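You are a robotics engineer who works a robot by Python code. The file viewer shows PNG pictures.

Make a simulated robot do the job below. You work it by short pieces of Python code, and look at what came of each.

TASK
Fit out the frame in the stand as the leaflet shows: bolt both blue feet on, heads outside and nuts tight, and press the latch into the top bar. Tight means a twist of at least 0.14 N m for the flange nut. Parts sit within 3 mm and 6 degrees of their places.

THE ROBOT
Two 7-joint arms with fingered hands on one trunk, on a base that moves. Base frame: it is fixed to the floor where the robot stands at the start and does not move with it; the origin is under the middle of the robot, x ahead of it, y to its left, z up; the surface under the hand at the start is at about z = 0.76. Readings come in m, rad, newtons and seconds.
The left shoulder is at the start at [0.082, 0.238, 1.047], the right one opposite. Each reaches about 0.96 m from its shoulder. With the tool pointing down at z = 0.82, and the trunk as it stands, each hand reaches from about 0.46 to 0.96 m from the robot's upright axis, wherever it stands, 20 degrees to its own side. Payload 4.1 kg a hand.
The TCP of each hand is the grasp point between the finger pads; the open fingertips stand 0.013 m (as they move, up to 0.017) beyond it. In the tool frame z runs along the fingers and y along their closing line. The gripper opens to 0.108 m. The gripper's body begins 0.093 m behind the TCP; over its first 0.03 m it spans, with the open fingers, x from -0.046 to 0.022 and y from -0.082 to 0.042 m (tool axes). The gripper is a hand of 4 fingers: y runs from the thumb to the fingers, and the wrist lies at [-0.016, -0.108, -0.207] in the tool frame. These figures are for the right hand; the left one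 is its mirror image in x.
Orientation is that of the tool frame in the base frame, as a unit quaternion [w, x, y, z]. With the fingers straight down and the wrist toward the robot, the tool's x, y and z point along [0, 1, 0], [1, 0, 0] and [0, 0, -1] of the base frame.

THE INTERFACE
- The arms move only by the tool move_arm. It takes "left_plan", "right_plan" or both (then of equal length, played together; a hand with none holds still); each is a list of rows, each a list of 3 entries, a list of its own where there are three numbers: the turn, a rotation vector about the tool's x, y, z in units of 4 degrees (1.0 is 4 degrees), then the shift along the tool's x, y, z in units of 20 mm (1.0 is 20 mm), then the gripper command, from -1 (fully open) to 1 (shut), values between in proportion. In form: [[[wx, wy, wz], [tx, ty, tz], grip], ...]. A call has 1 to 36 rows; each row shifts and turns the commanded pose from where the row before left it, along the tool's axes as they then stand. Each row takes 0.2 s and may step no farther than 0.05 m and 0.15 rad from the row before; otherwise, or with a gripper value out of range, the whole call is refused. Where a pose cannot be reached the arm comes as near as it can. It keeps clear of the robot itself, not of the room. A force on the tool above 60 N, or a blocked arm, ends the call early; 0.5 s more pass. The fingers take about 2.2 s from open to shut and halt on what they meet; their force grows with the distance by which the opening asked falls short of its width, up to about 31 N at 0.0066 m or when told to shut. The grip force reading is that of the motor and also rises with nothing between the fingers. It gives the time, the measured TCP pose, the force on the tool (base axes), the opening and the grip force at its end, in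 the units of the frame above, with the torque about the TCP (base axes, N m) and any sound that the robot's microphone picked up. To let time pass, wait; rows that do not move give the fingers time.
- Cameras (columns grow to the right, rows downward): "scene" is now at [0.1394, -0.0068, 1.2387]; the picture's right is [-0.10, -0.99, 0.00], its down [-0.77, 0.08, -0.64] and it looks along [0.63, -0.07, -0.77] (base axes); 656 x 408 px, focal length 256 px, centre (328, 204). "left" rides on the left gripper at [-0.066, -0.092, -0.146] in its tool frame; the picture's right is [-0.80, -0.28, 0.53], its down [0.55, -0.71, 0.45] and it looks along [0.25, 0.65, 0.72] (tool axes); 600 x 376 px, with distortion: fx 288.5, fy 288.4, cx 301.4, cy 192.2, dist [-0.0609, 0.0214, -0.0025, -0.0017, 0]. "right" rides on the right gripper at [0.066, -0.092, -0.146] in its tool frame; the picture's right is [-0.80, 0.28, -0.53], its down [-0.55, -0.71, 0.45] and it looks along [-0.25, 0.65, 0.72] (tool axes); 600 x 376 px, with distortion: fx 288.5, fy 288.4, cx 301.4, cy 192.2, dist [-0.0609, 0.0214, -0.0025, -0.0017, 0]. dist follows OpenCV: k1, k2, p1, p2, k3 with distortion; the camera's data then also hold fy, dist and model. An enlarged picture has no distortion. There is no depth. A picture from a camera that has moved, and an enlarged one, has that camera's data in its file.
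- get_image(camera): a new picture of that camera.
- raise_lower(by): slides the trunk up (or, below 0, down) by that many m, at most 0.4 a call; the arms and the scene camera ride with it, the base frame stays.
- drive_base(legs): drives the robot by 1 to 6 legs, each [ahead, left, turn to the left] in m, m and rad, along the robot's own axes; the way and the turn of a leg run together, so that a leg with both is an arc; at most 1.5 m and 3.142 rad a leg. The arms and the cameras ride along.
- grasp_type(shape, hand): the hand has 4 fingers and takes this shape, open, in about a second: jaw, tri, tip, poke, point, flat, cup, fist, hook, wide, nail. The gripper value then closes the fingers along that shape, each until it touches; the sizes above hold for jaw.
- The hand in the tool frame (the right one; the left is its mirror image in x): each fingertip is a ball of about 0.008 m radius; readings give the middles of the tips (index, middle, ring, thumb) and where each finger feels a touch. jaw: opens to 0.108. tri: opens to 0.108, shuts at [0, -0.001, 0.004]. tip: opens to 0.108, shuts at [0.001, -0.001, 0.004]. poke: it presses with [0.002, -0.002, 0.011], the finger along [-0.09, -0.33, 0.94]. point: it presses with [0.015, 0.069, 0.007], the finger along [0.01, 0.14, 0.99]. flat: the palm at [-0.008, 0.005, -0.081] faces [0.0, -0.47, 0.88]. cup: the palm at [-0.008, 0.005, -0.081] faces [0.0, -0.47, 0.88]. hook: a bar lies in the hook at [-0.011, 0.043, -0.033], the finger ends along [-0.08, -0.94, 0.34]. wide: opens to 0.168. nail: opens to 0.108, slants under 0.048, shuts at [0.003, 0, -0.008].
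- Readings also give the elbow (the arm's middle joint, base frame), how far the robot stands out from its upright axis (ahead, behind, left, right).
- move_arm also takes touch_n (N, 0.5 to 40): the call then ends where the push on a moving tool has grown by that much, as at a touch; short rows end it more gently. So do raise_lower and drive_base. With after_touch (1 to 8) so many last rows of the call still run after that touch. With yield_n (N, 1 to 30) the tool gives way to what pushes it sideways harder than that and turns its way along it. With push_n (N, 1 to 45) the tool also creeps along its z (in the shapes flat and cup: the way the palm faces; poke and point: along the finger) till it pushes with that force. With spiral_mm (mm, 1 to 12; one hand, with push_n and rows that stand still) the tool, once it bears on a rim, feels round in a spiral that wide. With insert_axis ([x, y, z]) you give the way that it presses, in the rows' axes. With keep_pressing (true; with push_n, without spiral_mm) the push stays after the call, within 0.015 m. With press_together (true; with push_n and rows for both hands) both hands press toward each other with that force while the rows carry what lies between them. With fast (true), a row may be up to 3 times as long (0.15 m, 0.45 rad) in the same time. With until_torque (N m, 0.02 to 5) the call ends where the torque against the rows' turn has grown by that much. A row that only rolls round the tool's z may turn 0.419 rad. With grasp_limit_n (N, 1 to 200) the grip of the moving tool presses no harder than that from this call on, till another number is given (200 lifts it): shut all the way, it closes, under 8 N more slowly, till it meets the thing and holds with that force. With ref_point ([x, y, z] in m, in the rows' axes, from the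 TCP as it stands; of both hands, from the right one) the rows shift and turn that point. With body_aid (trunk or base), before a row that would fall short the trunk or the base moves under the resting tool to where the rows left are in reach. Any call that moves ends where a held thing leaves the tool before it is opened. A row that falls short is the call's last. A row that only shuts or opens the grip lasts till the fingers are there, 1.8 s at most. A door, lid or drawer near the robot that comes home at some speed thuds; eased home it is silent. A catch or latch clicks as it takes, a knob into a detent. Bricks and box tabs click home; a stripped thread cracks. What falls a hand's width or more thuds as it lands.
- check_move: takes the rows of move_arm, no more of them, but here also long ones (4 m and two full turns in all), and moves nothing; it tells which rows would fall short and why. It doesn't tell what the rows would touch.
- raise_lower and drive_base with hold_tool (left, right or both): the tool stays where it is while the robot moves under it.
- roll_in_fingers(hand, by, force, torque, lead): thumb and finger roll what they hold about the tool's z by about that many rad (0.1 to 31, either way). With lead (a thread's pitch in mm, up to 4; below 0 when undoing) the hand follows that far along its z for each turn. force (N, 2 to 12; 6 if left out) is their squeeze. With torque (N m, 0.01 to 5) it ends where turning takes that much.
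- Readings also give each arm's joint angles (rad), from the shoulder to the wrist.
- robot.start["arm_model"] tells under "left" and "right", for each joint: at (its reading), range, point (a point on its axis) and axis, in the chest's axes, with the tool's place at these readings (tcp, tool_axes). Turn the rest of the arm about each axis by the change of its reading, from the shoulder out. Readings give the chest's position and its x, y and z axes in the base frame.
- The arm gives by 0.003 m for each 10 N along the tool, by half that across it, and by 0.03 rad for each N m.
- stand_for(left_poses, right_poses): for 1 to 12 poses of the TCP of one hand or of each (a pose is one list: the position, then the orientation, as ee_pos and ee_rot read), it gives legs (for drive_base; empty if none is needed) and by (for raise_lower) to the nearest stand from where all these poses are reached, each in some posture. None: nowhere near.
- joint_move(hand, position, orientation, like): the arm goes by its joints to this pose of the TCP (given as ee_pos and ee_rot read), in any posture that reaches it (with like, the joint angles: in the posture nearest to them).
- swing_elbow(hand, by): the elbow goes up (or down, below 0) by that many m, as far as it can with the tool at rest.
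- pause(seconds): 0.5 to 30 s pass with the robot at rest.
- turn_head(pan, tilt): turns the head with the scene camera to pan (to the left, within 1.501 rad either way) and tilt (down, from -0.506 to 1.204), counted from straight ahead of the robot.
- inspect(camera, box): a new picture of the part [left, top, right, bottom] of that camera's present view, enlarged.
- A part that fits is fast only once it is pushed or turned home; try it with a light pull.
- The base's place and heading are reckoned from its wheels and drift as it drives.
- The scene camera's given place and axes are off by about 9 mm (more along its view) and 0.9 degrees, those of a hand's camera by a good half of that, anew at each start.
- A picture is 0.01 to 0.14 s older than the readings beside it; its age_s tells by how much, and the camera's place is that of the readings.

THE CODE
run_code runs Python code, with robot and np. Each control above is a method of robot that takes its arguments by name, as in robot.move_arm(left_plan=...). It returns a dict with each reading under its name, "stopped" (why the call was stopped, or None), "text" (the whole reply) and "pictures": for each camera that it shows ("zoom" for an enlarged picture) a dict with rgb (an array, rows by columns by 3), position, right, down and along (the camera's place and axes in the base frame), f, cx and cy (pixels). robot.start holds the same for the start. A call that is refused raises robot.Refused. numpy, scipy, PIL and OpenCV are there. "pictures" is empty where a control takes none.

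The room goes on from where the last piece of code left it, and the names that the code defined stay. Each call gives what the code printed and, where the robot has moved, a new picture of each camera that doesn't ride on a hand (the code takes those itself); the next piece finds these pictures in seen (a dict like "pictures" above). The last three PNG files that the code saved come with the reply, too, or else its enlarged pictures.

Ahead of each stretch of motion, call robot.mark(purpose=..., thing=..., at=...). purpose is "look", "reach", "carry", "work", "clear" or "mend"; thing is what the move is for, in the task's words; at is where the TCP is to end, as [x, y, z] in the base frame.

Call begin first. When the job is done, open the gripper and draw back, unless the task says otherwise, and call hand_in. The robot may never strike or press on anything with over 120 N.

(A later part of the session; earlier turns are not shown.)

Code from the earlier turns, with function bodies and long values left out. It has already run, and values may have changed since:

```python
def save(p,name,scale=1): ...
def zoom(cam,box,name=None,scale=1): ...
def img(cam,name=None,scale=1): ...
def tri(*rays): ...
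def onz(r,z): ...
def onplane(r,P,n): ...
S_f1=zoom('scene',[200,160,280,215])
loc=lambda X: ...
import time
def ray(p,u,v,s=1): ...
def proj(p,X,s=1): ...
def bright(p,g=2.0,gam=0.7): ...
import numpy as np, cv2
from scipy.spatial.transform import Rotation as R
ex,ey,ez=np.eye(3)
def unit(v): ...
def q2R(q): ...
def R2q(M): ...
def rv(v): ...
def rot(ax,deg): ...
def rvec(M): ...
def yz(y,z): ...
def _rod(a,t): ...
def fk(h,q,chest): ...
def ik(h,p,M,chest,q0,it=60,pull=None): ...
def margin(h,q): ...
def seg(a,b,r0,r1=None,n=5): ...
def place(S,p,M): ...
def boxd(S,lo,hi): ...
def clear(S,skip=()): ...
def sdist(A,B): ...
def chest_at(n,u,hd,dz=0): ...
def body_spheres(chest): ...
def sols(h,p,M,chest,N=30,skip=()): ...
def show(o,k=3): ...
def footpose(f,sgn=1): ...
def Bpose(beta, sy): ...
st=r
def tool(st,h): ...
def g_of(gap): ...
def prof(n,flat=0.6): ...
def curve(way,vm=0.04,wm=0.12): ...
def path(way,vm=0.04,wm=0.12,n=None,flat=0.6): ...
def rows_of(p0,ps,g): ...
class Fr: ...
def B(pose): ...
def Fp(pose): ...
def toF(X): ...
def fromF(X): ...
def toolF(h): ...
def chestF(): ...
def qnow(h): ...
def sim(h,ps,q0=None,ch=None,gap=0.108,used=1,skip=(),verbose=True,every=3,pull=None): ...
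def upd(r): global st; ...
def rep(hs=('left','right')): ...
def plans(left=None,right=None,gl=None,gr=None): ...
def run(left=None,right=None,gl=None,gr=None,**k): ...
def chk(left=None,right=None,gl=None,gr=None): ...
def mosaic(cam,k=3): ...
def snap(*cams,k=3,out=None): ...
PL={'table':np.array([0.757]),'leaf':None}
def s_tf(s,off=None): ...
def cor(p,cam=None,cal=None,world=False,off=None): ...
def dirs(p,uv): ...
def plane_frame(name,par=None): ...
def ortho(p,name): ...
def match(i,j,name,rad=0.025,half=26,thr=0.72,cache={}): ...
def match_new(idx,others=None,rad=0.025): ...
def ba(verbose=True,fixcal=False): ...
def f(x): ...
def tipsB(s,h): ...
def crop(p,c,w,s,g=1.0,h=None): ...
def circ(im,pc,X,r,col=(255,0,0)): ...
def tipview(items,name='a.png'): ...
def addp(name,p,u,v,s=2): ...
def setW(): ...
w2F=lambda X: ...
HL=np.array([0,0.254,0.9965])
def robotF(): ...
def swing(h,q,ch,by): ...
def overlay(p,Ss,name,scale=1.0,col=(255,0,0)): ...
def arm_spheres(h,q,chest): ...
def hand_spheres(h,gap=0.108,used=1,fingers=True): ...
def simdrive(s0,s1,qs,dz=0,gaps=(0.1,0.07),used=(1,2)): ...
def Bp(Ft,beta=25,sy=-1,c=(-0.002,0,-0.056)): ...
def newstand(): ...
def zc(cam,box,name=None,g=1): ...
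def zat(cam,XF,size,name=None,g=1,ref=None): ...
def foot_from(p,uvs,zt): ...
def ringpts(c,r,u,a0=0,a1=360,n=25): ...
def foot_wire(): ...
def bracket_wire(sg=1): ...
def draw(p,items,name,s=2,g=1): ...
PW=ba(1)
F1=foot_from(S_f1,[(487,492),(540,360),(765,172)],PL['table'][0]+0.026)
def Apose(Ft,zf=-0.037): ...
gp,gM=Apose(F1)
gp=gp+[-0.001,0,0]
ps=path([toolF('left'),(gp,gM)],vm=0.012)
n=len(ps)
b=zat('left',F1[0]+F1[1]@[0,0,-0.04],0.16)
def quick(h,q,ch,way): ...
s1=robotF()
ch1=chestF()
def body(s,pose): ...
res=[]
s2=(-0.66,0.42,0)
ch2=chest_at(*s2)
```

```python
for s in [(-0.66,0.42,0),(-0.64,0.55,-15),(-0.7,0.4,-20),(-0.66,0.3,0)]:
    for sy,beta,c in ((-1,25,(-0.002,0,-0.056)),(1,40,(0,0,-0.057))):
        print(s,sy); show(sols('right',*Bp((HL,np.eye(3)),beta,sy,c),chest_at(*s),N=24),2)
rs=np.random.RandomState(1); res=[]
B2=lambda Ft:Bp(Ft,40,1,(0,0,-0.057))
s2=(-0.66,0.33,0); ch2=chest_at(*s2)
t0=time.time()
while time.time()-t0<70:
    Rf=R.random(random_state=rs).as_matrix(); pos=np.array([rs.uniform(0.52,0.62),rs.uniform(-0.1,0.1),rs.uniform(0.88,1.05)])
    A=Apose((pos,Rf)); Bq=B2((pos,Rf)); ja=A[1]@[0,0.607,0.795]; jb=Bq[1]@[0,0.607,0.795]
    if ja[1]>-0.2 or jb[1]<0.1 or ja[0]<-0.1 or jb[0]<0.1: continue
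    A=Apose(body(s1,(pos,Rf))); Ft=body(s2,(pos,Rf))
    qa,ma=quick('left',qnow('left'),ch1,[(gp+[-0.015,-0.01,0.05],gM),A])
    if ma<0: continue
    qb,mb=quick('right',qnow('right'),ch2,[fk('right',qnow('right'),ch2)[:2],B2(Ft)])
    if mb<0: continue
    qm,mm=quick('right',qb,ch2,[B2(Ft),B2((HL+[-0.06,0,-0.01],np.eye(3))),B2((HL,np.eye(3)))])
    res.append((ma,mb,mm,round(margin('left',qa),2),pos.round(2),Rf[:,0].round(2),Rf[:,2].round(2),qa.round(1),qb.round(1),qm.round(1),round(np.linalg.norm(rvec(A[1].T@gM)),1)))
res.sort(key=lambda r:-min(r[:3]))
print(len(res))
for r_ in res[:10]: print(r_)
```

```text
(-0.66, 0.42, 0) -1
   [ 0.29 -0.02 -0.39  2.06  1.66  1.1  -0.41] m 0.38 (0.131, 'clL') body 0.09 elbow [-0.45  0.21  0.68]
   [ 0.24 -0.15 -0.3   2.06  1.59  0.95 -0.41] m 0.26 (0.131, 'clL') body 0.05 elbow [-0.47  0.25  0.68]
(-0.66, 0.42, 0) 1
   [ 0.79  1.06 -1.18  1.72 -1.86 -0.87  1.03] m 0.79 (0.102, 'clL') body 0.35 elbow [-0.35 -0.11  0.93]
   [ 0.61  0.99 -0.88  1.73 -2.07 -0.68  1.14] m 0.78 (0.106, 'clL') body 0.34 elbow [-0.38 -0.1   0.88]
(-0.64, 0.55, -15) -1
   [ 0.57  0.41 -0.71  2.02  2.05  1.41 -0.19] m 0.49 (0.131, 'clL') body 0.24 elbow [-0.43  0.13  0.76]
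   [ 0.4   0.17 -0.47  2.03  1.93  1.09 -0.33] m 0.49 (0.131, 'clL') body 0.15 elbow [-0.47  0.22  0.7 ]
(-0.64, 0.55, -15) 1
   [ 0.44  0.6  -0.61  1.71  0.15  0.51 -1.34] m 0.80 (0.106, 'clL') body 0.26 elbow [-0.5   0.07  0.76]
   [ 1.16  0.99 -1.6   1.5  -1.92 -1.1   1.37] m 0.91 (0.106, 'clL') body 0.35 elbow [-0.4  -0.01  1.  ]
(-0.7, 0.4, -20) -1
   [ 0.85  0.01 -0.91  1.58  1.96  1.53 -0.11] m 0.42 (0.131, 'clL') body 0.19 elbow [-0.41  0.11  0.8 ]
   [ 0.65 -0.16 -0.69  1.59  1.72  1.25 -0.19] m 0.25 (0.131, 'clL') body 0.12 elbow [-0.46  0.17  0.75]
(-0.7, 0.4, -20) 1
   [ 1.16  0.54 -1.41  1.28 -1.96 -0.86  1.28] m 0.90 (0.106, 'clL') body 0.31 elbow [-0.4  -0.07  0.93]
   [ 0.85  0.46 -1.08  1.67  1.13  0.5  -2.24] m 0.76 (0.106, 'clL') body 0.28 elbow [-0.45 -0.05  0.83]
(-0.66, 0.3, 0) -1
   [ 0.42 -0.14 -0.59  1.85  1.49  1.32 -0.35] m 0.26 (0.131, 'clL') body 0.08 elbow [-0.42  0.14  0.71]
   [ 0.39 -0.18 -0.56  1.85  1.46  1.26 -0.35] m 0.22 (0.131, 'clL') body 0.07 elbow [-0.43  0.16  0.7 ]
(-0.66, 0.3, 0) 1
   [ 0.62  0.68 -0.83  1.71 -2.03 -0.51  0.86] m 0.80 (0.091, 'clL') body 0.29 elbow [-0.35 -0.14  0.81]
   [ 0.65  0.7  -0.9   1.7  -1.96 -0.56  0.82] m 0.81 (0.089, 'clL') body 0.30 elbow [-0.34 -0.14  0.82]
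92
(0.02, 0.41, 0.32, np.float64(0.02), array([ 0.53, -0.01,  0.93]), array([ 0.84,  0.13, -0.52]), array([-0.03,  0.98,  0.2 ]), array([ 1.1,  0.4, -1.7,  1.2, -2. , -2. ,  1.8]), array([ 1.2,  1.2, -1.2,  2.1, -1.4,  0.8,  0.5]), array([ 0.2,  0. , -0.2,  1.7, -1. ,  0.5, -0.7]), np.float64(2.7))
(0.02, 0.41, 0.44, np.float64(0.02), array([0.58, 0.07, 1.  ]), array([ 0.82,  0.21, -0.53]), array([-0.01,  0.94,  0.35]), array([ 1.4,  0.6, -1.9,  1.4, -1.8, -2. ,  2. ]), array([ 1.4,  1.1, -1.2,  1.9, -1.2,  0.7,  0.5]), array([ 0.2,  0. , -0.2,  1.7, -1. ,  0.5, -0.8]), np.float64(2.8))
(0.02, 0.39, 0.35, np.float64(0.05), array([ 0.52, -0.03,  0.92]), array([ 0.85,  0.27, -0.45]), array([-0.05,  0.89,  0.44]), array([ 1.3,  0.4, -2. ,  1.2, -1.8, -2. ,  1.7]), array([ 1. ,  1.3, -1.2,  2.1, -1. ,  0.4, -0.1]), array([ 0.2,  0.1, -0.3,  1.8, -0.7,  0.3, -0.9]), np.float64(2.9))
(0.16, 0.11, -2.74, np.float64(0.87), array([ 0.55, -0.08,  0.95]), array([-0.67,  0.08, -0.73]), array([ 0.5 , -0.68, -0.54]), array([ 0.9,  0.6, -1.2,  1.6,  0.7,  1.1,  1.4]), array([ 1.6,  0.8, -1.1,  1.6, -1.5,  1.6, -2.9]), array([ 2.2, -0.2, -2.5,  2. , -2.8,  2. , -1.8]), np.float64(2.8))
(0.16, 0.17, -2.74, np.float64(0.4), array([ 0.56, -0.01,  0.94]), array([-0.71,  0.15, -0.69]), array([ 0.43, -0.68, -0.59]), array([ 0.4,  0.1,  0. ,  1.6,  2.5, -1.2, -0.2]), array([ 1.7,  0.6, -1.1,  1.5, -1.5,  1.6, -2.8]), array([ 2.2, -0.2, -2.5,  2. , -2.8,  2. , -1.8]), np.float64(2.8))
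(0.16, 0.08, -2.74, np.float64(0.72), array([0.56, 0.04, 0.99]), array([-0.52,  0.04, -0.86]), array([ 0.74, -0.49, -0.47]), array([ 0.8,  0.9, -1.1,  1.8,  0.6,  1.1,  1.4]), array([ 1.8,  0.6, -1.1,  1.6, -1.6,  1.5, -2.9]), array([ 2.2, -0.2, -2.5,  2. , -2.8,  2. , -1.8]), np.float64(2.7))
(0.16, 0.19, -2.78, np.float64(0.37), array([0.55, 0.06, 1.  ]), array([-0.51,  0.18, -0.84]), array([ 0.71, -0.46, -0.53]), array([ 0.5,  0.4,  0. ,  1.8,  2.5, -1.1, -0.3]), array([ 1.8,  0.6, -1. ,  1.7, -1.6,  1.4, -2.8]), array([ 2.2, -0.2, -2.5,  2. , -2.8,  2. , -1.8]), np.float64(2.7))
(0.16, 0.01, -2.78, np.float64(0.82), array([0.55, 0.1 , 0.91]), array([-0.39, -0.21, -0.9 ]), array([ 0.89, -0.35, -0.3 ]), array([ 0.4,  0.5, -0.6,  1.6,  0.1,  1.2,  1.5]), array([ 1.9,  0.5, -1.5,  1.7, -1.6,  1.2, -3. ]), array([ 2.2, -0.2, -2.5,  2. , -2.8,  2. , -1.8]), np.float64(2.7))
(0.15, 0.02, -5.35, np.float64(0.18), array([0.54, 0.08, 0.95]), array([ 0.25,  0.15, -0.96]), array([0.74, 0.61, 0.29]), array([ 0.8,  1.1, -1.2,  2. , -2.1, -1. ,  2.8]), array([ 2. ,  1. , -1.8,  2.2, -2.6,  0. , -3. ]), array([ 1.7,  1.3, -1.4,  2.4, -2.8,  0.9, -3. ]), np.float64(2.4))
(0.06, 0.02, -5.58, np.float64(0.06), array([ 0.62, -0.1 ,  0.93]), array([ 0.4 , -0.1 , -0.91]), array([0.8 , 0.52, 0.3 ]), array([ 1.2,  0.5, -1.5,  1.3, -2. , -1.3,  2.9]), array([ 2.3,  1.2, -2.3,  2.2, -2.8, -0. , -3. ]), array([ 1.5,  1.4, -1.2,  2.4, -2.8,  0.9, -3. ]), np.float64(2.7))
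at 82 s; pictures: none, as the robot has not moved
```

```python
B1=lambda Ft:Bp(Ft,25,-1,(-0.002,0,-0.056))
opts={'ii':(B2,(-0.66,0.33,0),[[0.62,0.68,-0.83,1.71,-2.03,-0.51,0.86],[0.62,0.68,-0.83,1.71,1.11,0.51,-2.28]]),
      'i':(B1,(-0.66,0.45,-12),[[0.6,0.2,-0.7,1.9,1.95,1.35,-0.2]])}
def quick(h,q,ch,way,st_=2):
    m=9;e_=0;tr=0
    f,T=curve(way,0.05,0.2)
    for t in np.linspace(0,T,int(T)+2)[1:]:
        qn,e=ik(h,*f(t),ch,q,it=6); tr+=np.abs(qn-q).max(); q=qn; m=min(m,margin(h,q)); e_=max(e_,e)
        if e_>0.01: break
    return q,round(float(m-20*max(0,e_-0.0005)),2),round(float(tr),1)
qlift=quick('left',qnow('left'),ch1,[toolF('left'),(gp+[-0.02,-0.01,0.05],rot(ey,-8)@gM)])[0]
res=[]; t0=time.time(); n=0
while time.time()-t0<100:
    Rf=R.random(random_state=rs).as_matrix(); pos=np.array([rs.uniform(0.52,0.62),rs.uniform(-0.1,0.1),rs.uniform(0.88,1.05)])
    ja=Apose((pos,Rf))[1]@[0,0.607,0.795]
    if ja[1]>0.1 or ja[0]<-0.35: continue
    qa=None
    for o,(Bf,s2,qms) in opts.items():
        jb=Bf((pos,Rf))[1]@[0,0.607,0.795]
        if jb[0]<-0.2: continue
        if qa is None: qa,ma,ta=quick('left',qlift,ch1,[fk('left',qlift,ch1)[:2],Apose(body(s1,(pos,Rf)))]); n+=1
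        if ma<0.1: break
        ch2=chest_at(*s2); Ft=body(s2,(pos,Rf))
        for qm in qms:
            qm=ik('right',*Bf((HL,np.eye(3))),ch2,np.array(qm))[0]
            qb,mb,tb=quick('right',qm,ch2,[Bf((HL,np.eye(3))),Bf(Ft)])
            if mb<0.15: continue
            res.append((o,ma,round(float(margin('left',qa)),2),mb,ta,tb,round(float(np.abs(qb-qnow('right')).max()),1),pos.round(2),Rf[:,0].round(2),Rf[:,2].round(2),qa.round(1),qb.round(1)))
print(n,len(res))
for o in opts:
    for r_ in sorted([r for r in res if r[0]==o and r[2]>0.25],key=lambda r:r[4]+r[5]+r[6])[:7]: print(r_)
```

```text
1801 411
('ii', 0.2, 0.37, 0.32, 1.5, 2.2, 1.1, array([ 0.53, -0.07,  0.97]), array([-0.51,  0.84,  0.17]), array([-0.55, -0.17, -0.82]), array([ 0.6, -0. ,  0. ,  1.7,  1.9, -1.4,  1.2]), array([ 1.6,  1.1, -1.5,  1.5, -0.5,  1.2, -2.7]))
('ii', 0.23, 0.48, 0.2, 1.7, 2.2, 1.1, array([0.58, 0.04, 0.98]), array([-0.59,  0.81, -0.  ]), array([-0.28, -0.2 , -0.94]), array([ 0.7,  0.2,  0.1,  1.5,  2.1, -1.5,  0.9]), array([ 1.8,  0.8, -1.6,  1.4, -0.5,  1. , -2.8]))
('ii', 0.22, 0.33, 0.42, 1.9, 2.2, 1.0, array([ 0.53, -0.02,  0.88]), array([-0.34,  0.94, -0.07]), array([-0.69, -0.3 , -0.66]), array([ 0.6, -0.1,  0.1,  1.3,  2.3, -1.7,  0.9]), array([ 1.7,  0.9, -1.8,  1.5, -0.6,  1. , -2.4]))
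('ii', 0.24, 0.45, 0.35, 1.9, 2.3, 1.2, array([0.6 , 0.01, 0.99]), array([-0.56,  0.78, -0.29]), array([-0.34, -0.53, -0.78]), array([ 0.8,  0.1,  0.2,  1.2,  2.3, -1.6,  0.6]), array([ 1.9,  0.7, -1.8,  1. , -0.6,  1.3, -2.7]))
('ii', 0.19, 0.56, 0.41, 1.9, 1.7, 2.1, array([ 0.59, -0.03,  0.95]), array([ 0.49,  0.81, -0.33]), array([0.1 , 0.32, 0.94]), array([ 1.5,  0.9, -2. ,  1.9, -1.5, -1. ,  1.6]), array([ 1.1,  1. , -1.7,  1.7,  0.5,  1.1, -1.2]))
('ii', 0.21, 0.39, 0.45, 1.8, 1.6, 2.3, array([ 0.6 , -0.09,  0.94]), array([0.5 , 0.85, 0.16]), array([ 0.35, -0.37,  0.86]), array([ 1.7,  0.9, -1.9,  2.1,  0. , -0.3,  0.3]), array([ 0.7,  0.8, -1.4,  1.7,  0.7,  1.4, -1.2]))
('ii', 0.21, 0.28, 0.37, 2.0, 1.4, 2.4, array([ 0.54, -0.05,  0.93]), array([ 0.54,  0.84, -0.08]), array([ 0.49, -0.24,  0.84]), array([ 1.5,  1.1, -1.7,  2.2, -0.3, -0.1,  0.6]), array([ 0.6,  0.9, -1.3,  2.1,  0.8,  1. , -1.4]))
('i', 0.19, 0.3, 0.39, 2.3, 0.4, 3.5, array([0.58, 0.02, 0.88]), array([ 0.78,  0.6 , -0.2 ]), array([-0.16,  0.5 ,  0.85]), array([ 1.5,  0.6, -2.3,  1.4, -1.8, -1.6,  1.8]), array([ 0.5,  0.6, -1. ,  2.1,  1.9,  1. , -0.3]))
('i', 0.19, 0.31, 0.54, 2.3, 0.6, 3.3, array([0.58, 0.08, 0.92]), array([0.56, 0.82, 0.09]), array([-0.26,  0.08,  0.96]), array([ 1.6,  1. , -2.3,  1.8, -1.8, -1.1,  1.6]), array([ 0.5,  0.4, -1.1,  1.9,  1.7,  1. ,  0.3]))
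('i', 0.18, 0.36, 0.31, 1.9, 0.7, 3.7, array([0.56, 0.03, 0.97]), array([0.39, 0.92, 0.09]), array([-0.06, -0.07,  1.  ]), array([ 1.6,  1.1, -2. ,  2.2, -1.3, -0.7,  1.1]), array([ 0.5,  0.6, -0.9,  2.2,  2.1,  0.8,  0.2]))
('i', 0.19, 0.44, 0.35, 2.4, 0.3, 3.7, array([0.59, 0.07, 0.96]), array([ 0.78,  0.6 , -0.17]), array([-0.16,  0.47,  0.87]), array([ 1.5,  0.9, -2.1,  1.5, -2. , -1.5,  1.9]), array([ 0.6,  0.5, -1. ,  2.2,  2. ,  1.1, -0.5]))
('i', 0.17, 0.43, 0.38, 2.0, 0.7, 3.8, array([0.59, 0.08, 1.03]), array([ 0.39,  0.92, -0.02]), array([-0.26,  0.14,  0.96]), array([ 1.7,  1.2, -2.1,  2. , -1.6, -1. ,  1.4]), array([ 0.7,  0.6, -0.9,  2.1,  2.2,  0.7,  0. ]))
('i', 0.16, 0.31, 0.43, 1.8, 1.0, 3.8, array([0.6 , 0.1 , 0.96]), array([ 0.22,  0.95, -0.22]), array([-0.26,  0.28,  0.92]), array([ 1.6,  1. , -2.3,  2. , -1.3, -1.4,  1.2]), array([ 0.7,  0.6, -0.9,  2. ,  2.2,  0.4,  0.1]))
('i', 0.18, 0.41, 0.19, 1.9, 0.7, 4.2, array([ 0.57, -0.  ,  0.92]), array([ 0.49,  0.8 , -0.36]), array([-0.01,  0.42,  0.91]), array([ 1.5,  0.8, -2.2,  1.9, -1.5, -1.3,  1.5]), array([ 0.5,  0.8, -0.9,  2.3,  2.5,  0.8, -0.3]))
at 82 s; pictures: none, as the robot has not moved
```

```python
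s2=(-0.64,0.35,0); ch2=chest_at(*s2)
bolt1=np.array([0.15,0.405,0.80]); Mb=yz(ex,-ez)
for psi,tilt,pos in [(60,0,[0.57,-0.02,0.95]),(50,0,[0.57,-0.02,0.95]),(60,20,[0.57,-0.02,0.95]),(50,20,[0.57,-0.02,0.97]),(70,20,[0.57,-0.02,0.97]),(60,35,[0.57,-0.02,0.97])]:
    Fb=(pos,rot(ez,psi)@rot(ey,tilt))
    qa,ma,ta=quick('left',qlift,ch1,[fk('left',qlift,ch1)[:2],Apose(body(s1,Fb))]); Ft=body(s2,Fb)
    qb,mb,tb=quick('right',qnow('right'),ch2,[fk('right',qnow('right'),ch2)[:2],B2(Ft)])
    qm,mm,tm=quick('right',qb,ch2,[B2(Ft),B2((HL,np.eye(3)))])
    qk,mk,tk=quick('left',qa,ch2,[Apose(Ft),(bolt1,Mb)])
    o=[quick('left',qk,ch2,[(bolt1,Mb),(HL+[0,0.05,0],rot(ey,a)@yz(ex,-ey))]) for a in (45,90)]
    print(psi,tilt,'A',ma,ta,qa.round(1),'B',mb,tb,qb.round(1),'mount',mm,qm.round(1),'bolt',mk,tk,qk.round(1),[(x[1],x[0].round(1)) for x in o])
I3=(np.zeros(3),np.eye(3))
for beta in (35,40,45,50):
  for c in (-0.057,-0.060):
    SA=place(hand_spheres('left',0.033,1),*Apose(I3)); d=[]
    for gap,back in ((0.022,0),(0.045,0),(0.045,0.02)):
        p,M=Bp(I3,beta,1,(0,0,c)); d.append(round(sdist(SA,place(hand_spheres('right',gap,2),p-M[:,2]*back,M))*1000,1))
    print(beta,c,d)
```

```text
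60 0 A 0.19 1.9 [ 1.6  1.  -2.   2.  -1.4 -0.7  1.4] B -0.3 1.9 [ 0.3  1.   0.3  2.5 -2.4  1.3 -2.8] mount -6.3 [ 1.   1.3 -0.8  2.2 -2.7 -0.3 -3. ] bolt 0.46 2.4 [ 1.5  0.6 -1.6  1.5  1.  -1.   1.4] [(0.26, array([ 1.1,  0.9, -1. ,  2.1,  1. , -0.6,  2.7])), (0.38, array([ 1.4,  0.9, -1.1,  1.8,  2.1, -0.8,  2.6]))]
50 0 A 0.2 2.3 [ 1.6  1.  -2.   1.9 -1.8 -0.6  1.8] B -0.38 1.7 [ 0.4  1.1  0.2  2.5 -2.4  1.4 -2.7] mount -6.55 [ 1.2  1.6 -0.9  2.5 -2.7  0.  -3. ] bolt 0.52 2.9 [ 1.6  0.6 -1.7  1.5  1.  -1.   1.5] [(0.22, array([ 1.2,  0.9, -1.1,  2.1,  1. , -0.6,  2.8])), (0.42, array([ 1.5,  0.9, -1.2,  1.8,  2.2, -0.8,  2.6]))]
60 20 A 0.19 1.9 [ 1.5  0.9 -1.9  2.  -1.5 -0.9  1.6] B -0.26 2.5 [ 0.1  1.   0.2  2.5 -2.4  0.8 -3. ] mount -4.93 [ 0.9  1.4 -0.8  2.1 -2.8 -0.5 -3. ] bolt 0.48 2.5 [ 1.5  0.6 -1.6  1.5  1.  -1.   1.4] [(0.27, array([ 1.1,  0.9, -1. ,  2.1,  1. , -0.6,  2.7])), (0.37, array([ 1.4,  0.9, -1.1,  1.8,  2.1, -0.8,  2.6]))]
50 20 A 0.2 2.3 [ 1.5  1.  -1.8  1.9 -1.8 -0.7  2. ] B -0.88 2.2 [ 0.3  0.8  0.3  2.5 -2.3  1.2 -3. ] mount -5.63 [ 0.7  1.5 -0.5  2.3 -2.7 -0.1 -3. ] bolt 0.51 2.8 [ 1.6  0.6 -1.7  1.5  1.  -1.   1.4] [(0.24, array([ 1.2,  0.9, -1.1,  2.1,  1. , -0.6,  2.8])), (0.4, array([ 1.5,  0.9, -1.2,  1.8,  2.1, -0.8,  2.6]))]
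70 20 A 0.18 1.7 [ 1.5  0.9 -2.   2.1 -1.1 -1.   1.3] B -0.53 3.1 [ 0.3  1.2 -0.3  2.2 -2.8 -0.3 -3. ] mount -4.16 [ 1.1  1.1 -1.   1.7 -2.8 -1.  -3. ] bolt 0.4 2.1 [ 1.5  0.6 -1.6  1.5  1.  -1.1  1.4] [(0.32, array([ 1.1,  0.9, -0.9,  2.1,  1. , -0.7,  2.7])), (0.32, array([ 1.4,  0.9, -1. ,  1.8,  2. , -0.9,  2.7]))]
60 35 A 0.19 1.9 [ 1.4  0.9 -1.8  2.  -1.4 -1.   1.7] B -0.36 2.5 [ 0.5  1.4 -0.6  2.2 -2.8 -0.2 -3. ] mount -3.39 [ 1.4  1.3 -1.3  2.  -2.8 -0.5 -3. ] bolt 0.46 2.4 [ 1.5  0.6 -1.6  1.5  1.  -1.   1.4] [(0.29, array([ 1.1,  0.9, -1. ,  2.1,  1. , -0.7,  2.7])), (0.35, array([ 1.4,  0.9, -1.1,  1.8,  2. , -0.9,  2.6]))]
35 -0.057 [np.float64(2.3), np.float64(2.6), np.float64(4.9)]
35 -0.06 [np.float64(4.6), np.float64(5.3), np.float64(7.8)]
40 -0.057 [np.float64(2.8), np.float64(3.6), np.float64(6.8)]
40 -0.06 [np.float64(5.2), np.float64(5.9), np.float64(9.7)]
45 -0.057 [np.float64(3.5), np.float64(4.3), np.float64(8.7)]
45 -0.06 [np.float64(5.9), np.float64(6.6), np.float64(11.6)]
50 -0.057 [np.float64(4.1), np.float64(4.9), np.float64(10.7)]
50 -0.06 [np.float64(5.9), np.float64(6.7), np.float64(13.6)]
at 82 s; pictures: none, as the robot has not moved
```

```python
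Fb=([0.57,-0.02,0.97],rot(ez,60)@rot(ey,20))
p0=toolF('left'); A=Apose(body(s1,Fb))
way=[p0,(p0[0]+[-0.012,-0.012,0.05],rot(ey,-4)@p0[1]),A]
ps=path(way,vm=0.035,wm=0.11); qa=sim('left',ps,gap=0.033,skip=('table',),every=3)
FOOTS=np.array([[0,0,0,0.017],[0.003,0,-0.025,0.022],[0.005,0,-0.05,0.024],[-0.007,0,-0.072,0.017]])
inA=(Apose(I3)[1].T@-Apose(I3)[0],Apose(I3)[1].T)
print(min(clear(place(place(FOOTS,*inA),*x),('table',)) for x in ps))
chk(left=ps,gl=1)
```

```text
0 [0.174 0.12  0.782] [ 1.18  0.39 -0.94  1.13  0.5  -1.74  1.66] e0.000 m0.27 (0.109, 'brL') (0.056, 'leaf') b0.29 [-0.2   0.13  0.93]
3 [0.163 0.11  0.826] [ 1.18  0.43 -0.89  1.29  0.48 -1.83  1.7 ] e0.000 m0.18 (0.105, 'brL') (0.089, 'leaf') b0.30 [-0.21  0.15  0.94]
6 [0.145 0.089 0.849] [ 1.13  0.47 -0.89  1.5   0.4  -1.88  1.76] e0.000 m0.12 (0.104, 'bar') (0.1, 'legL') b0.30 [-0.22  0.17  0.93]
9 [0.124 0.065 0.871] [ 1.1   0.52 -0.96  1.71  0.27 -1.9   1.78] e0.000 m0.10 (0.104, 'brR') (0.116, 'legL') b0.30 [-0.23  0.18  0.92]
12 [0.103 0.039 0.889] [ 1.1   0.57 -1.09  1.88  0.1  -1.88  1.74] e0.000 m0.13 (0.11, 'brR') (0.085, 'legR') b0.31 [-0.24  0.2   0.93]
15 [0.082 0.013 0.904] [ 1.13  0.64 -1.27  2.01 -0.11 -1.81  1.66] e0.000 m0.20 (0.127, 'brR') (0.067, 'brR') b0.30 [-0.25  0.22  0.94]
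18 [ 0.062 -0.013  0.916] [ 1.17  0.72 -1.46  2.1  -0.35 -1.68  1.57] e0.000 m0.33 (0.148, 'brR') (0.102, 'legR') b0.27 [-0.26  0.24  0.96]
21 [ 0.043 -0.041  0.924] [ 1.22  0.81 -1.63  2.13 -0.62 -1.49  1.49] e0.000 m0.38 (0.174, 'brR') (0.124, 'brR') b0.25 [-0.28  0.26  0.99]
24 [ 0.024 -0.07   0.93 ] [ 1.29  0.89 -1.77  2.12 -0.89 -1.26  1.45] e0.000 m0.40 (0.177, 'brL') (0.107, 'brR') b0.25 [-0.29  0.28  1.02]
27 [ 0.006 -0.099  0.933] [ 1.38  0.95 -1.86  2.07 -1.15 -1.03  1.49] e0.000 m0.44 (0.168, 'brL') (0.094, 'legR') b0.27 [-0.29  0.29  1.05]
30 [-0.007 -0.121  0.934] [ 1.47  0.97 -1.9   2.03 -1.35 -0.89  1.56] e0.000 m0.48 (0.153, 'brL') (0.073, 'legR') b0.28 [-0.29  0.28  1.08]
33 [-0.012 -0.131  0.934] [ 1.5   0.97 -1.91  2.02 -1.44 -0.84  1.6 ] e0.000 m0.50 (0.146, 'brL') (0.065, 'legR') b0.29 [-0.29  0.28  1.09]
left rows 34 min margin 0.10 arm (0.102, 'brR') hand (0.056, 'leaf') err 0.0001
(0.032, 'leaf')
every row is in reach
left fingertips at the last pose, as now bent (base frame): [[0.352, -0.05, 0.943], [0.309, 0.006, 0.943], [0.306, 0.017, 0.959], [0.374, -0.01, 0.929]]
at 82 s; pictures: scene
```

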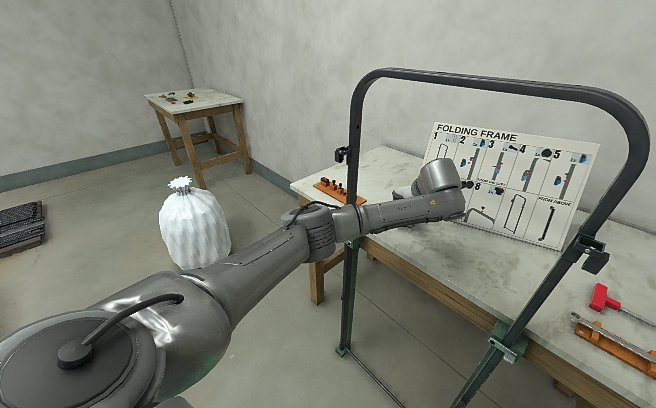

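```python
robot.mark(purpose='carry',thing='blue foot',at=B(A)[0].tolist())
run(left=ps,gl=1); rep(['left']); print(A[0],qa.round(2))
def mul(a,b): return a[0]+a[1]@b[0],a[1]@b[1]
def inv(a): return -a[1].T@a[0],a[1].T
Ft=mul(toolF('left'),inA)
b=zat('left',Ft[0]+Ft[1]@[0,0,-0.04],0.16); draw(b,[(foot_wire(),Ft,(255,255,0))],'b.png')
a=zat('scene',Ft[0]+Ft[1]@[0,0,-0.04],0.2); draw(a,[(foot_wire(),Ft,(255,255,0))],'a.png')
```

```text
t 89.1 stopped: None [('left_touch', [[-0.0008, 0.0177, 0.0045], None, None, [0.0008, -0.0197, 0.0036]])]
left F [-0.0127 -0.1331  0.9352] y [-0.226 -0.919  0.323] z [ 0.971 -0.239  0.002] gap 0.0312 gf 17.5 force(F) [-0.3 -0.1 -0.4] tq [-0.03  0.01  0.01] q [ 1.52  0.96 -1.93  2.03 -1.42 -0.86  1.58] elbow [-0.29  0.28  1.1 ]
[-0.012  -0.1308  0.9342] [ 1.5   0.97 -1.91  2.02 -1.44 -0.84  1.6 ]
at 89 s; pictures: scene, b.png, a.png
```

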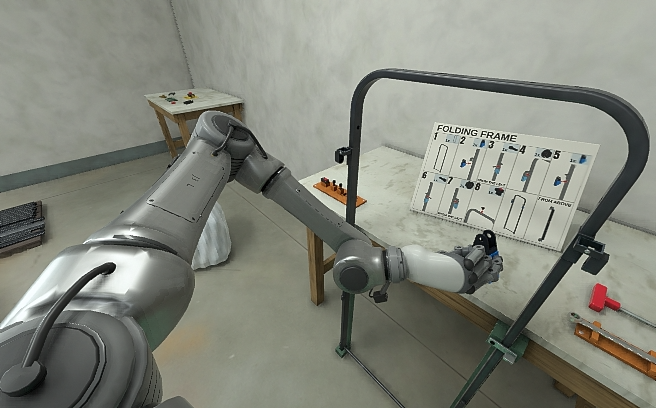

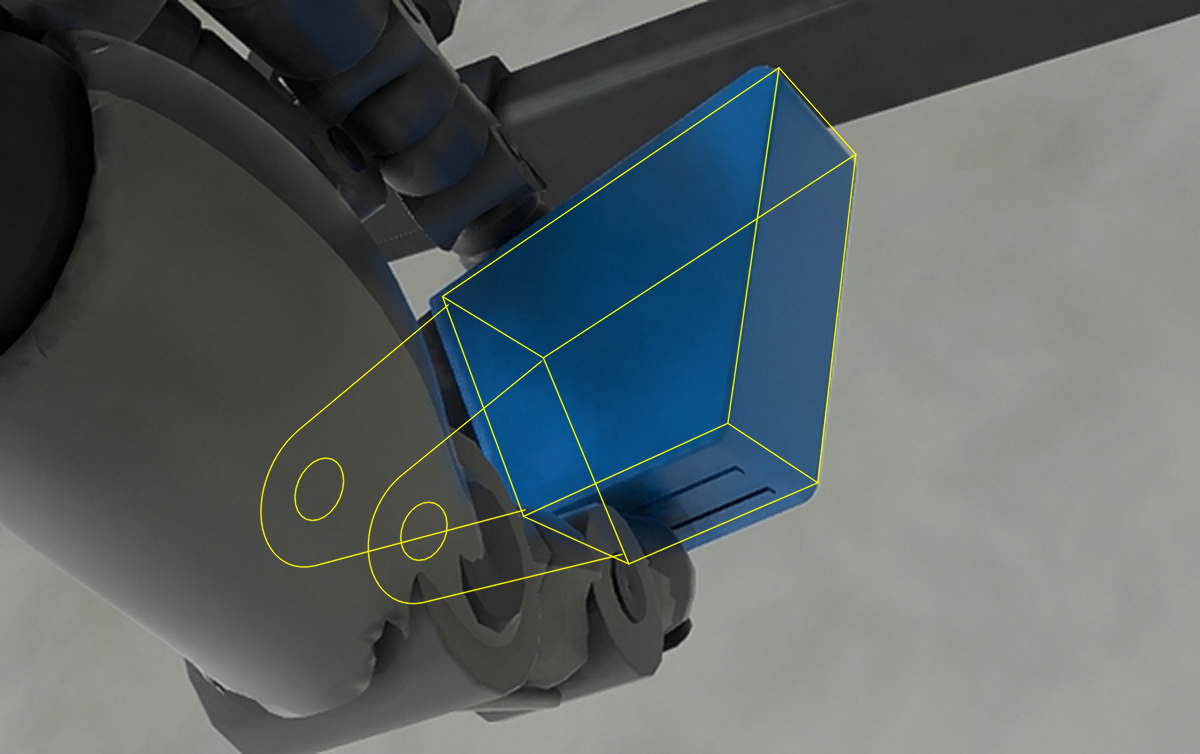

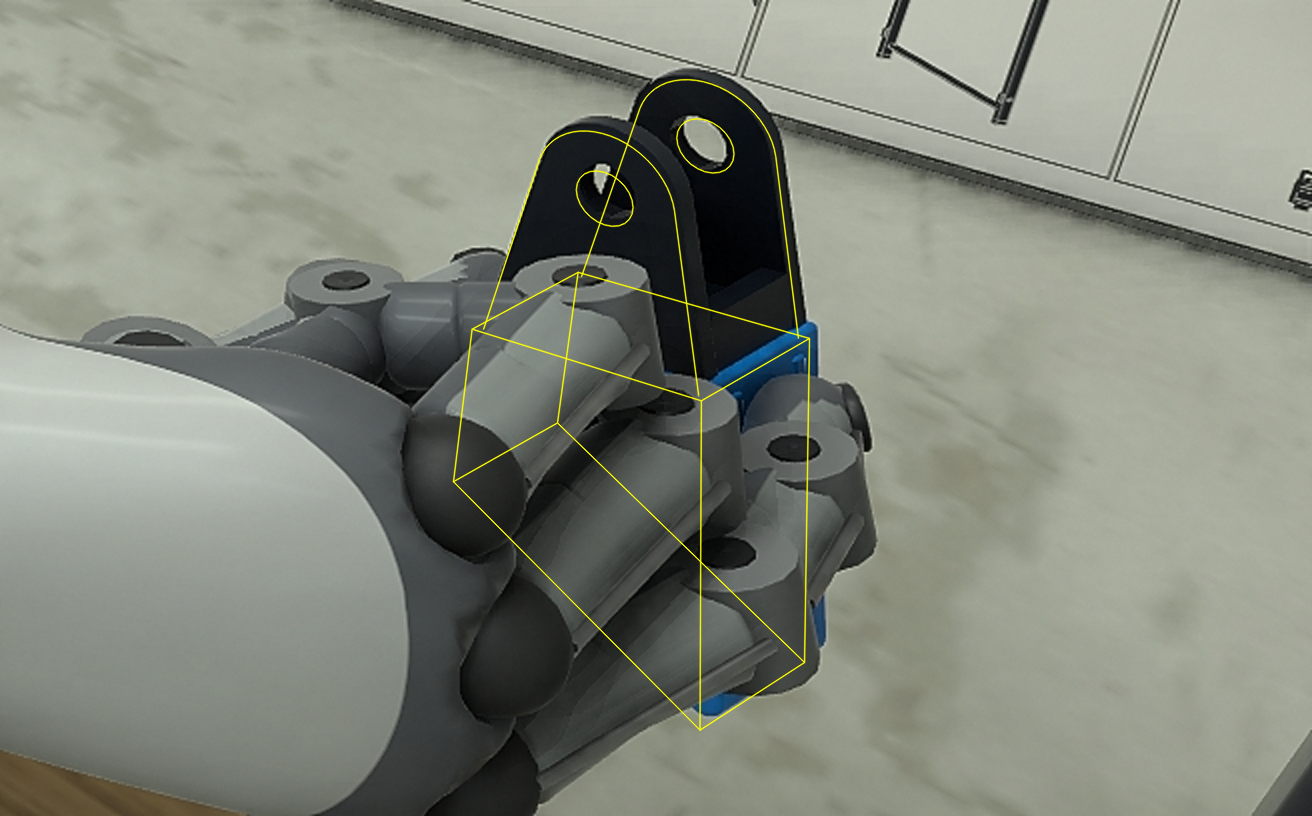

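```python
def integrate(s,legs,n=12):
    s=np.array([s[0],s[1],np.radians(s[2])],float); out=[]
    for a,l,t in legs:
        for k in range(n):
            h=s[2]+t/n/2; s=s+[(a*np.cos(h)-l*np.sin(h))/n,(a*np.sin(h)+l*np.cos(h))/n,t/n]; out.append((s[0],s[1],np.degrees(s[2])))
    return out
def leg_to(s,s_):
    t=np.radians(s_[2]-s[2]); h=np.radians(s[2])+t/2; k=1 if abs(t)<1e-6 else (t/2)/np.sin(t/2); d=np.array(s_[:2])-np.array(s[:2])
    return [float(k*(d[0]*np.cos(h)+d[1]*np.sin(h))),float(k*(-d[0]*np.sin(h)+d[1]*np.cos(h))),float(t)]
def simlegs(legs,used=(1,2),extra=None):
    out={'left':[],'right':[]}; dz=st['chest position'][2]-1.0423
    for s in integrate(robotF(),legs):
        ch=chest_at(*s,dz)
        for h,u in zip(('left','right'),used):
            q=qnow(h); x,Rt,_,_=fk(h,q,ch); S=[arm_spheres(h,q,ch),place(hand_spheres(h,st[h+'_finger_gap'],u),x,Rt)]
            if extra and h in extra: S.append(place(extra[h],x,Rt))
            out[h].append((*clear(np.vstack(S)),np.round(s,2).tolist()))
    print('drive',min(out['left']),min(out['right']),'end',np.round(s,3))
sm=(-0.69,-0.13,0); s2=(-0.665,0.35,0)
legs=[leg_to(robotF(),sm),leg_to(sm,s2)]; print(legs); simlegs(legs,extra={'left':place(FOOTS,*inA)})
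```

```text
[[-0.11073979850436975, 0.15060645644268647, -0.28488549004099956], [0.02499999999999991, 0.48, 0.0]]
drive (0.057, 'legR', [-0.57, -0.25, 14.96]) (0.117, 'brR', [-0.68, 0.15, -0.0]) end [-0.665  0.35  -0.   ]
at 89 s; pictures: none, as the robot has not moved
```

```python
robot.mark(purpose='carry',thing='blue foot',at=fromF(Apose(body(s2,Fb))[0]).tolist())
upd(robot.drive_base(legs=legs)); newstand(); rep(); print(robotF())
upd(robot.turn_head(pan=-0.1,tilt=0.6))
snap('scene','left','right')
```

```text
t 93.8 stopped: None [('left_touch', [[0.0003, 0.0184, 0.0039], None, None, [0.0011, -0.0197, 0.0026]])]
left F [-0.1006  0.3182  0.9348] y [-0.489 -0.811  0.322] z [ 0.857 -0.516  0.001] gap 0.032 gf 17.7 force(F) [ 0.3  0.5 -0.7] tq [ 0.02 -0.02  0.  ] q [ 1.52  0.96 -1.93  2.03 -1.42 -0.86  1.58] elbow [-0.24  0.8   1.1 ]
right F [-0.1669 -0.0272  0.9769] y [ 0.993 -0.115  0.003] z [ 0.003  0.    -1.   ] gap 0.0702 gf 0.0 force(F) [-0.  -0.2 -0.6] tq [0.01 0.01 0.02] q [ 1.31  1.84 -1.03  2.1  -1.63  1.17 -2.35] elbow [-0.54 -0.25  1.18]
(np.float64(-0.6591965988706403), np.float64(0.3567530606269587), np.float64(-0.9232934095722612))
snap 10 scene
snap 11 left
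snap 12 right
at 95 s; pictures: scene, snap_scene.png, snap_left.png, snap_right.png
```

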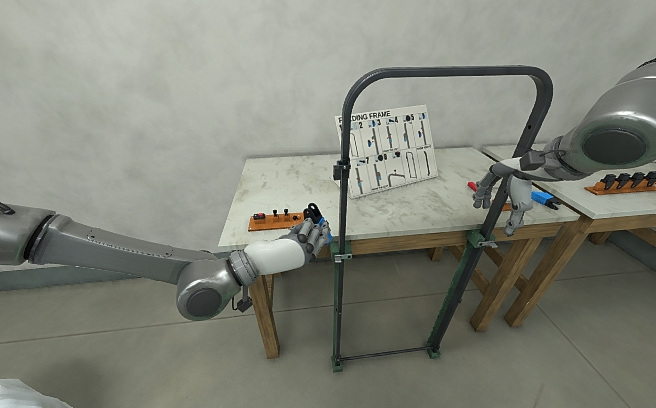

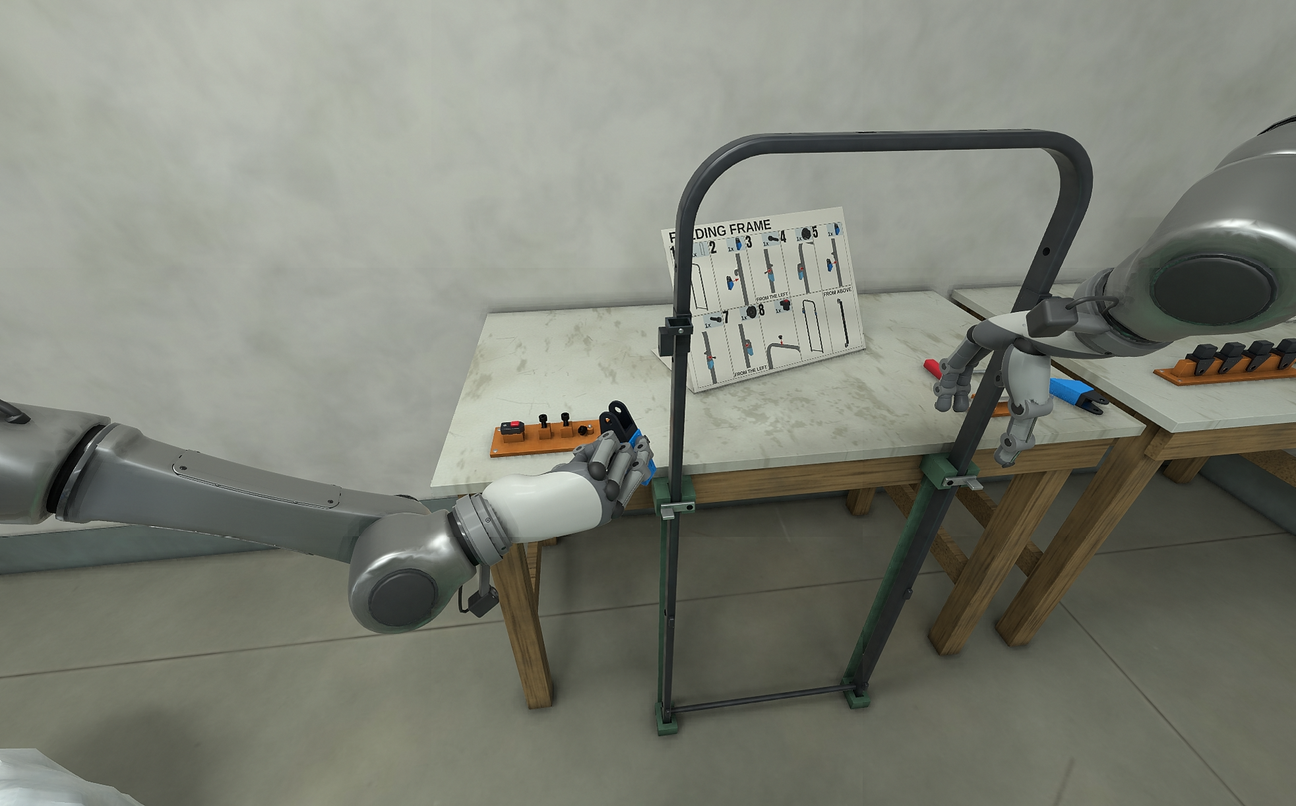

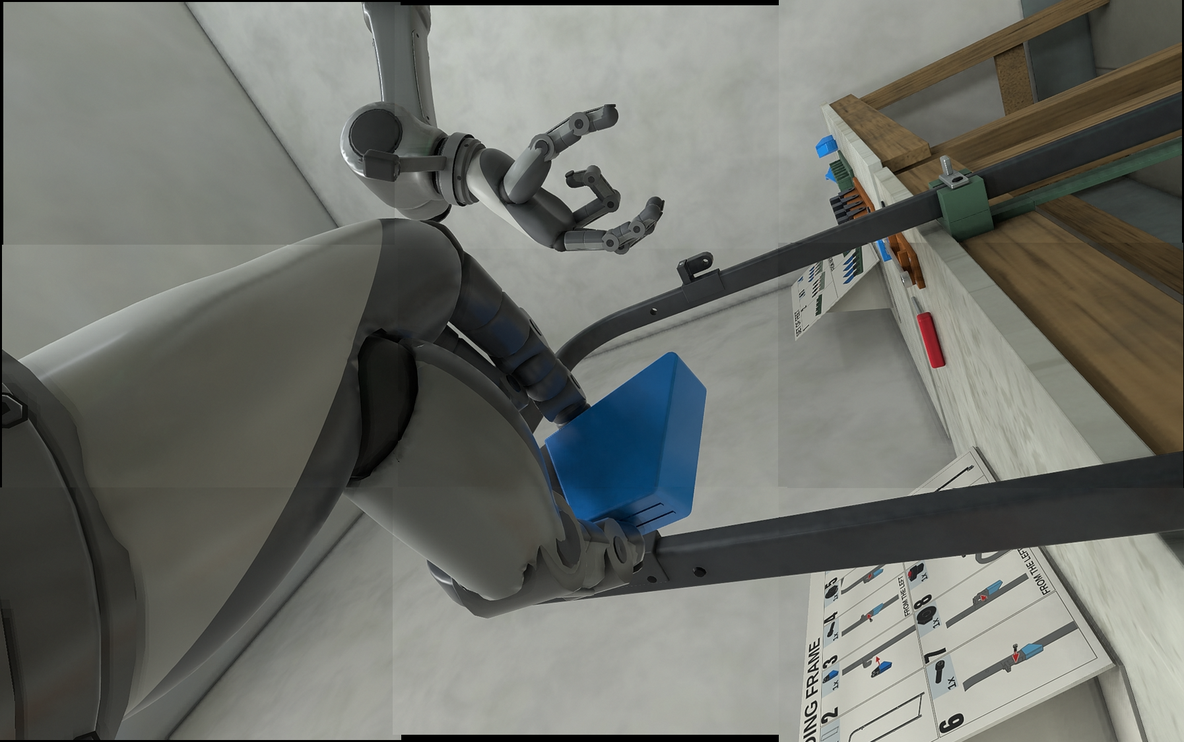

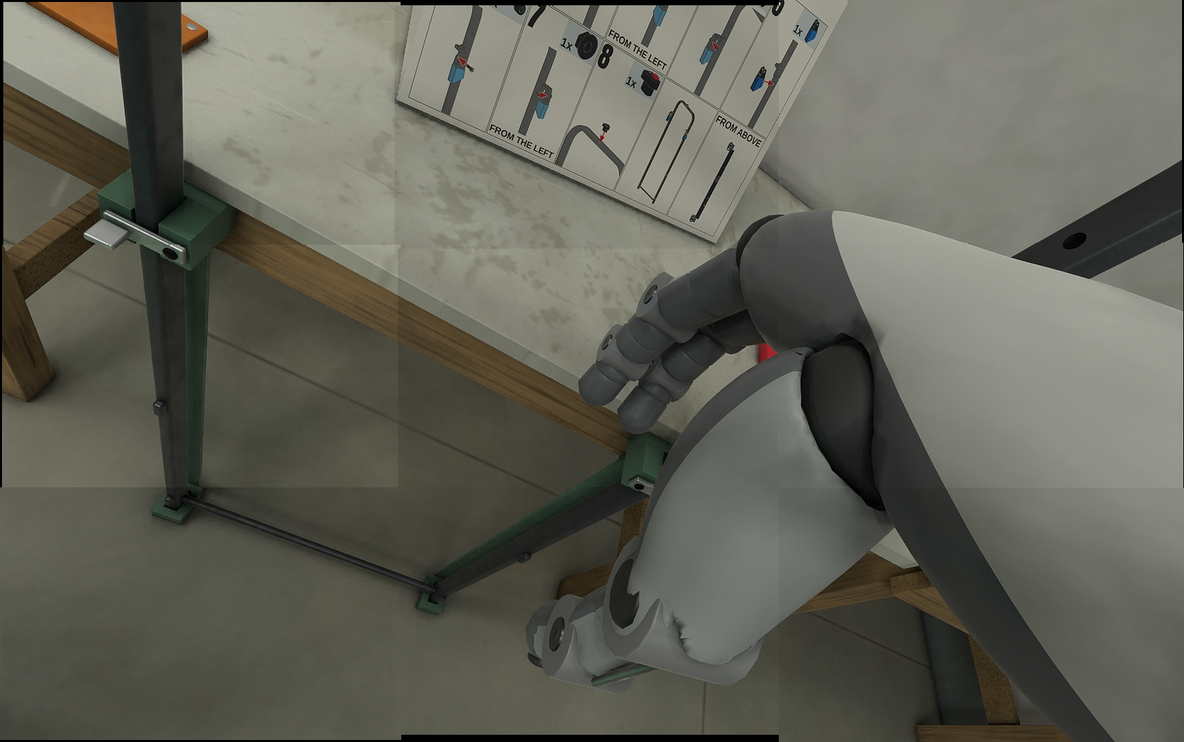

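```python
t0=time.time(); match_new([10,11,12],[1,2,4,6,7,9,10,11,12],rad=0.035); PW=ba(1); setW(); print(time.time()-t0,robotF())
for k in PW: print(k,w2F(PW[k]),end='; ')
HLp=(w2F(PW['L_fo'])+[0.011,0,-0.031],np.eye(3))
S3_LB=zat('scene',HLp[0]+[0,0,0.005],0.13); draw(S3_LB,[(bracket_wire(),HLp,(255,0,0))],'a.png',g=2)
pR=toolF('right'); b=zat('left',pR[0]+pR[1]@[0,0,-0.04],0.24,'b.png')
c=zat('scene',[0.15,0.42,0.785],0.2,'c.png'); S3_tray=c
```

```text
(10, 1, 'table', 60) (10, 1, 'leaf', 8) (10, 2, 'table', 26) (10, 2, 'leaf', 60) (10, 4, 'table', 60) (10, 4, 'leaf', 60) (10, 6, 'table', 60) (10, 6, 'leaf', 60) (10, 7, 'table', 60) (10, 7, 'leaf', 11) (10, 9, 'table', 48) (10, 9, 'leaf', 10) (11, 1, 'leaf', 13) (11, 2, 'leaf', 60) (11, 4, 'table', 60) (11, 4, 'leaf', 60) (11, 6, 'table', 60) (11, 6, 'leaf', 60) (11, 7, 'table', 16) (11, 7, 'leaf', 17) (11, 9, 'leaf', 15) (11, 10, 'table', 60) (11, 10, 'leaf', 60) (12, 1, 'table', 7) (12, 1, 'leaf', 9) (12, 2, 'table', 15) (12, 2, 'leaf', 60) (12, 4, 'table', 60) (12, 4, 'leaf', 60) (12, 6, 'table', 60) (12, 6, 'leaf', 60) (12, 7, 'table', 51) (12, 7, 'leaf', 12) (12, 9, 'table', 11) (12, 9, 'leaf', 9) (12, 10, 'table', 60) (12, 10, 'leaf', 60) (12, 11, 'table', 31) (12, 11, 'leaf', 56) 
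scene [  2.6  -1.4 -19.2  11.    9.9   7.1] +- [0.2 0.1 0.1 0.1 0.2 0.1]
left [ -1.    0.   -7.8 -11.2  -6.3  -4.3] +- [0.2 0.1 0.1 0.2 0.1 0.1]
right [ 0.4  2.6  5.6  8.1 -1.6  7.8] +- [0.1 0.1 0.1 0.2 0.3 0.1]
table 0.7589 +- 0.0001 stands {0: [0.0, 0.0, 0.0], 1: [0.3, -0.5, 1.5], 2: [-1.7, -4.6, 2.3]}
[((2, 1, 'table'), 1.6), ((3, 2, 'leaf'), 1.0), ((4, 1, 'leaf'), 1.1), ((4, 3, 'table'), 1.2), ((5, 3, 'table'), 1.4), ((5, 3, 'leaf'), 1.3), ((7, 1, 'table'), 1.0), ((7, 6, 'table'), 1.0), ((8, 3, 'table'), 1.2), ((8, 6, 'table'), 1.2), ((9, 1, 'table'), 1.3), ((9, 4, 'table'), 1.0), ((9, 7, 'table'), 2.2), ((10, 7, 'table'), 1.0), ((10, 9, 'table'), 1.2), ((12, 6, 'table'), 1.0), ((12, 10, 'table'), 1.2), (('known', 'right'), 1.4), (('known', 'right'), 2.8), (('known', 'right'), 1.3), (('known', 'scene'), 2.2), (('known', 'scene'), 3.9)]
35.10465621948242 (np.float64(-0.6591162563680057), np.float64(0.352623021555847), np.float64(-0.8644612463748144))
L_bo [0.0164 0.2515 1.0282]; L_fi [-0.0114  0.2239  1.0275]; L_fo [-0.0115  0.2518  1.028 ]; riv_fl [0.122 0.502 0.767]; riv_br [0.1775 0.2972 0.7675]; riv_fr [0.1215 0.2974 0.7671]; latchdot [0.1497 0.4854 0.7951]; nut1 [0.1491 0.3145 0.7865]; f1hole [0.1424 0.1394 0.7854]; R_fi [-0.0123 -0.2272  1.0276]; R_fo [-0.0123 -0.2552  1.0278]; R_bo [ 0.0164 -0.2552  1.0276];
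at 95 s; pictures: a.png, b.png, c.png
```

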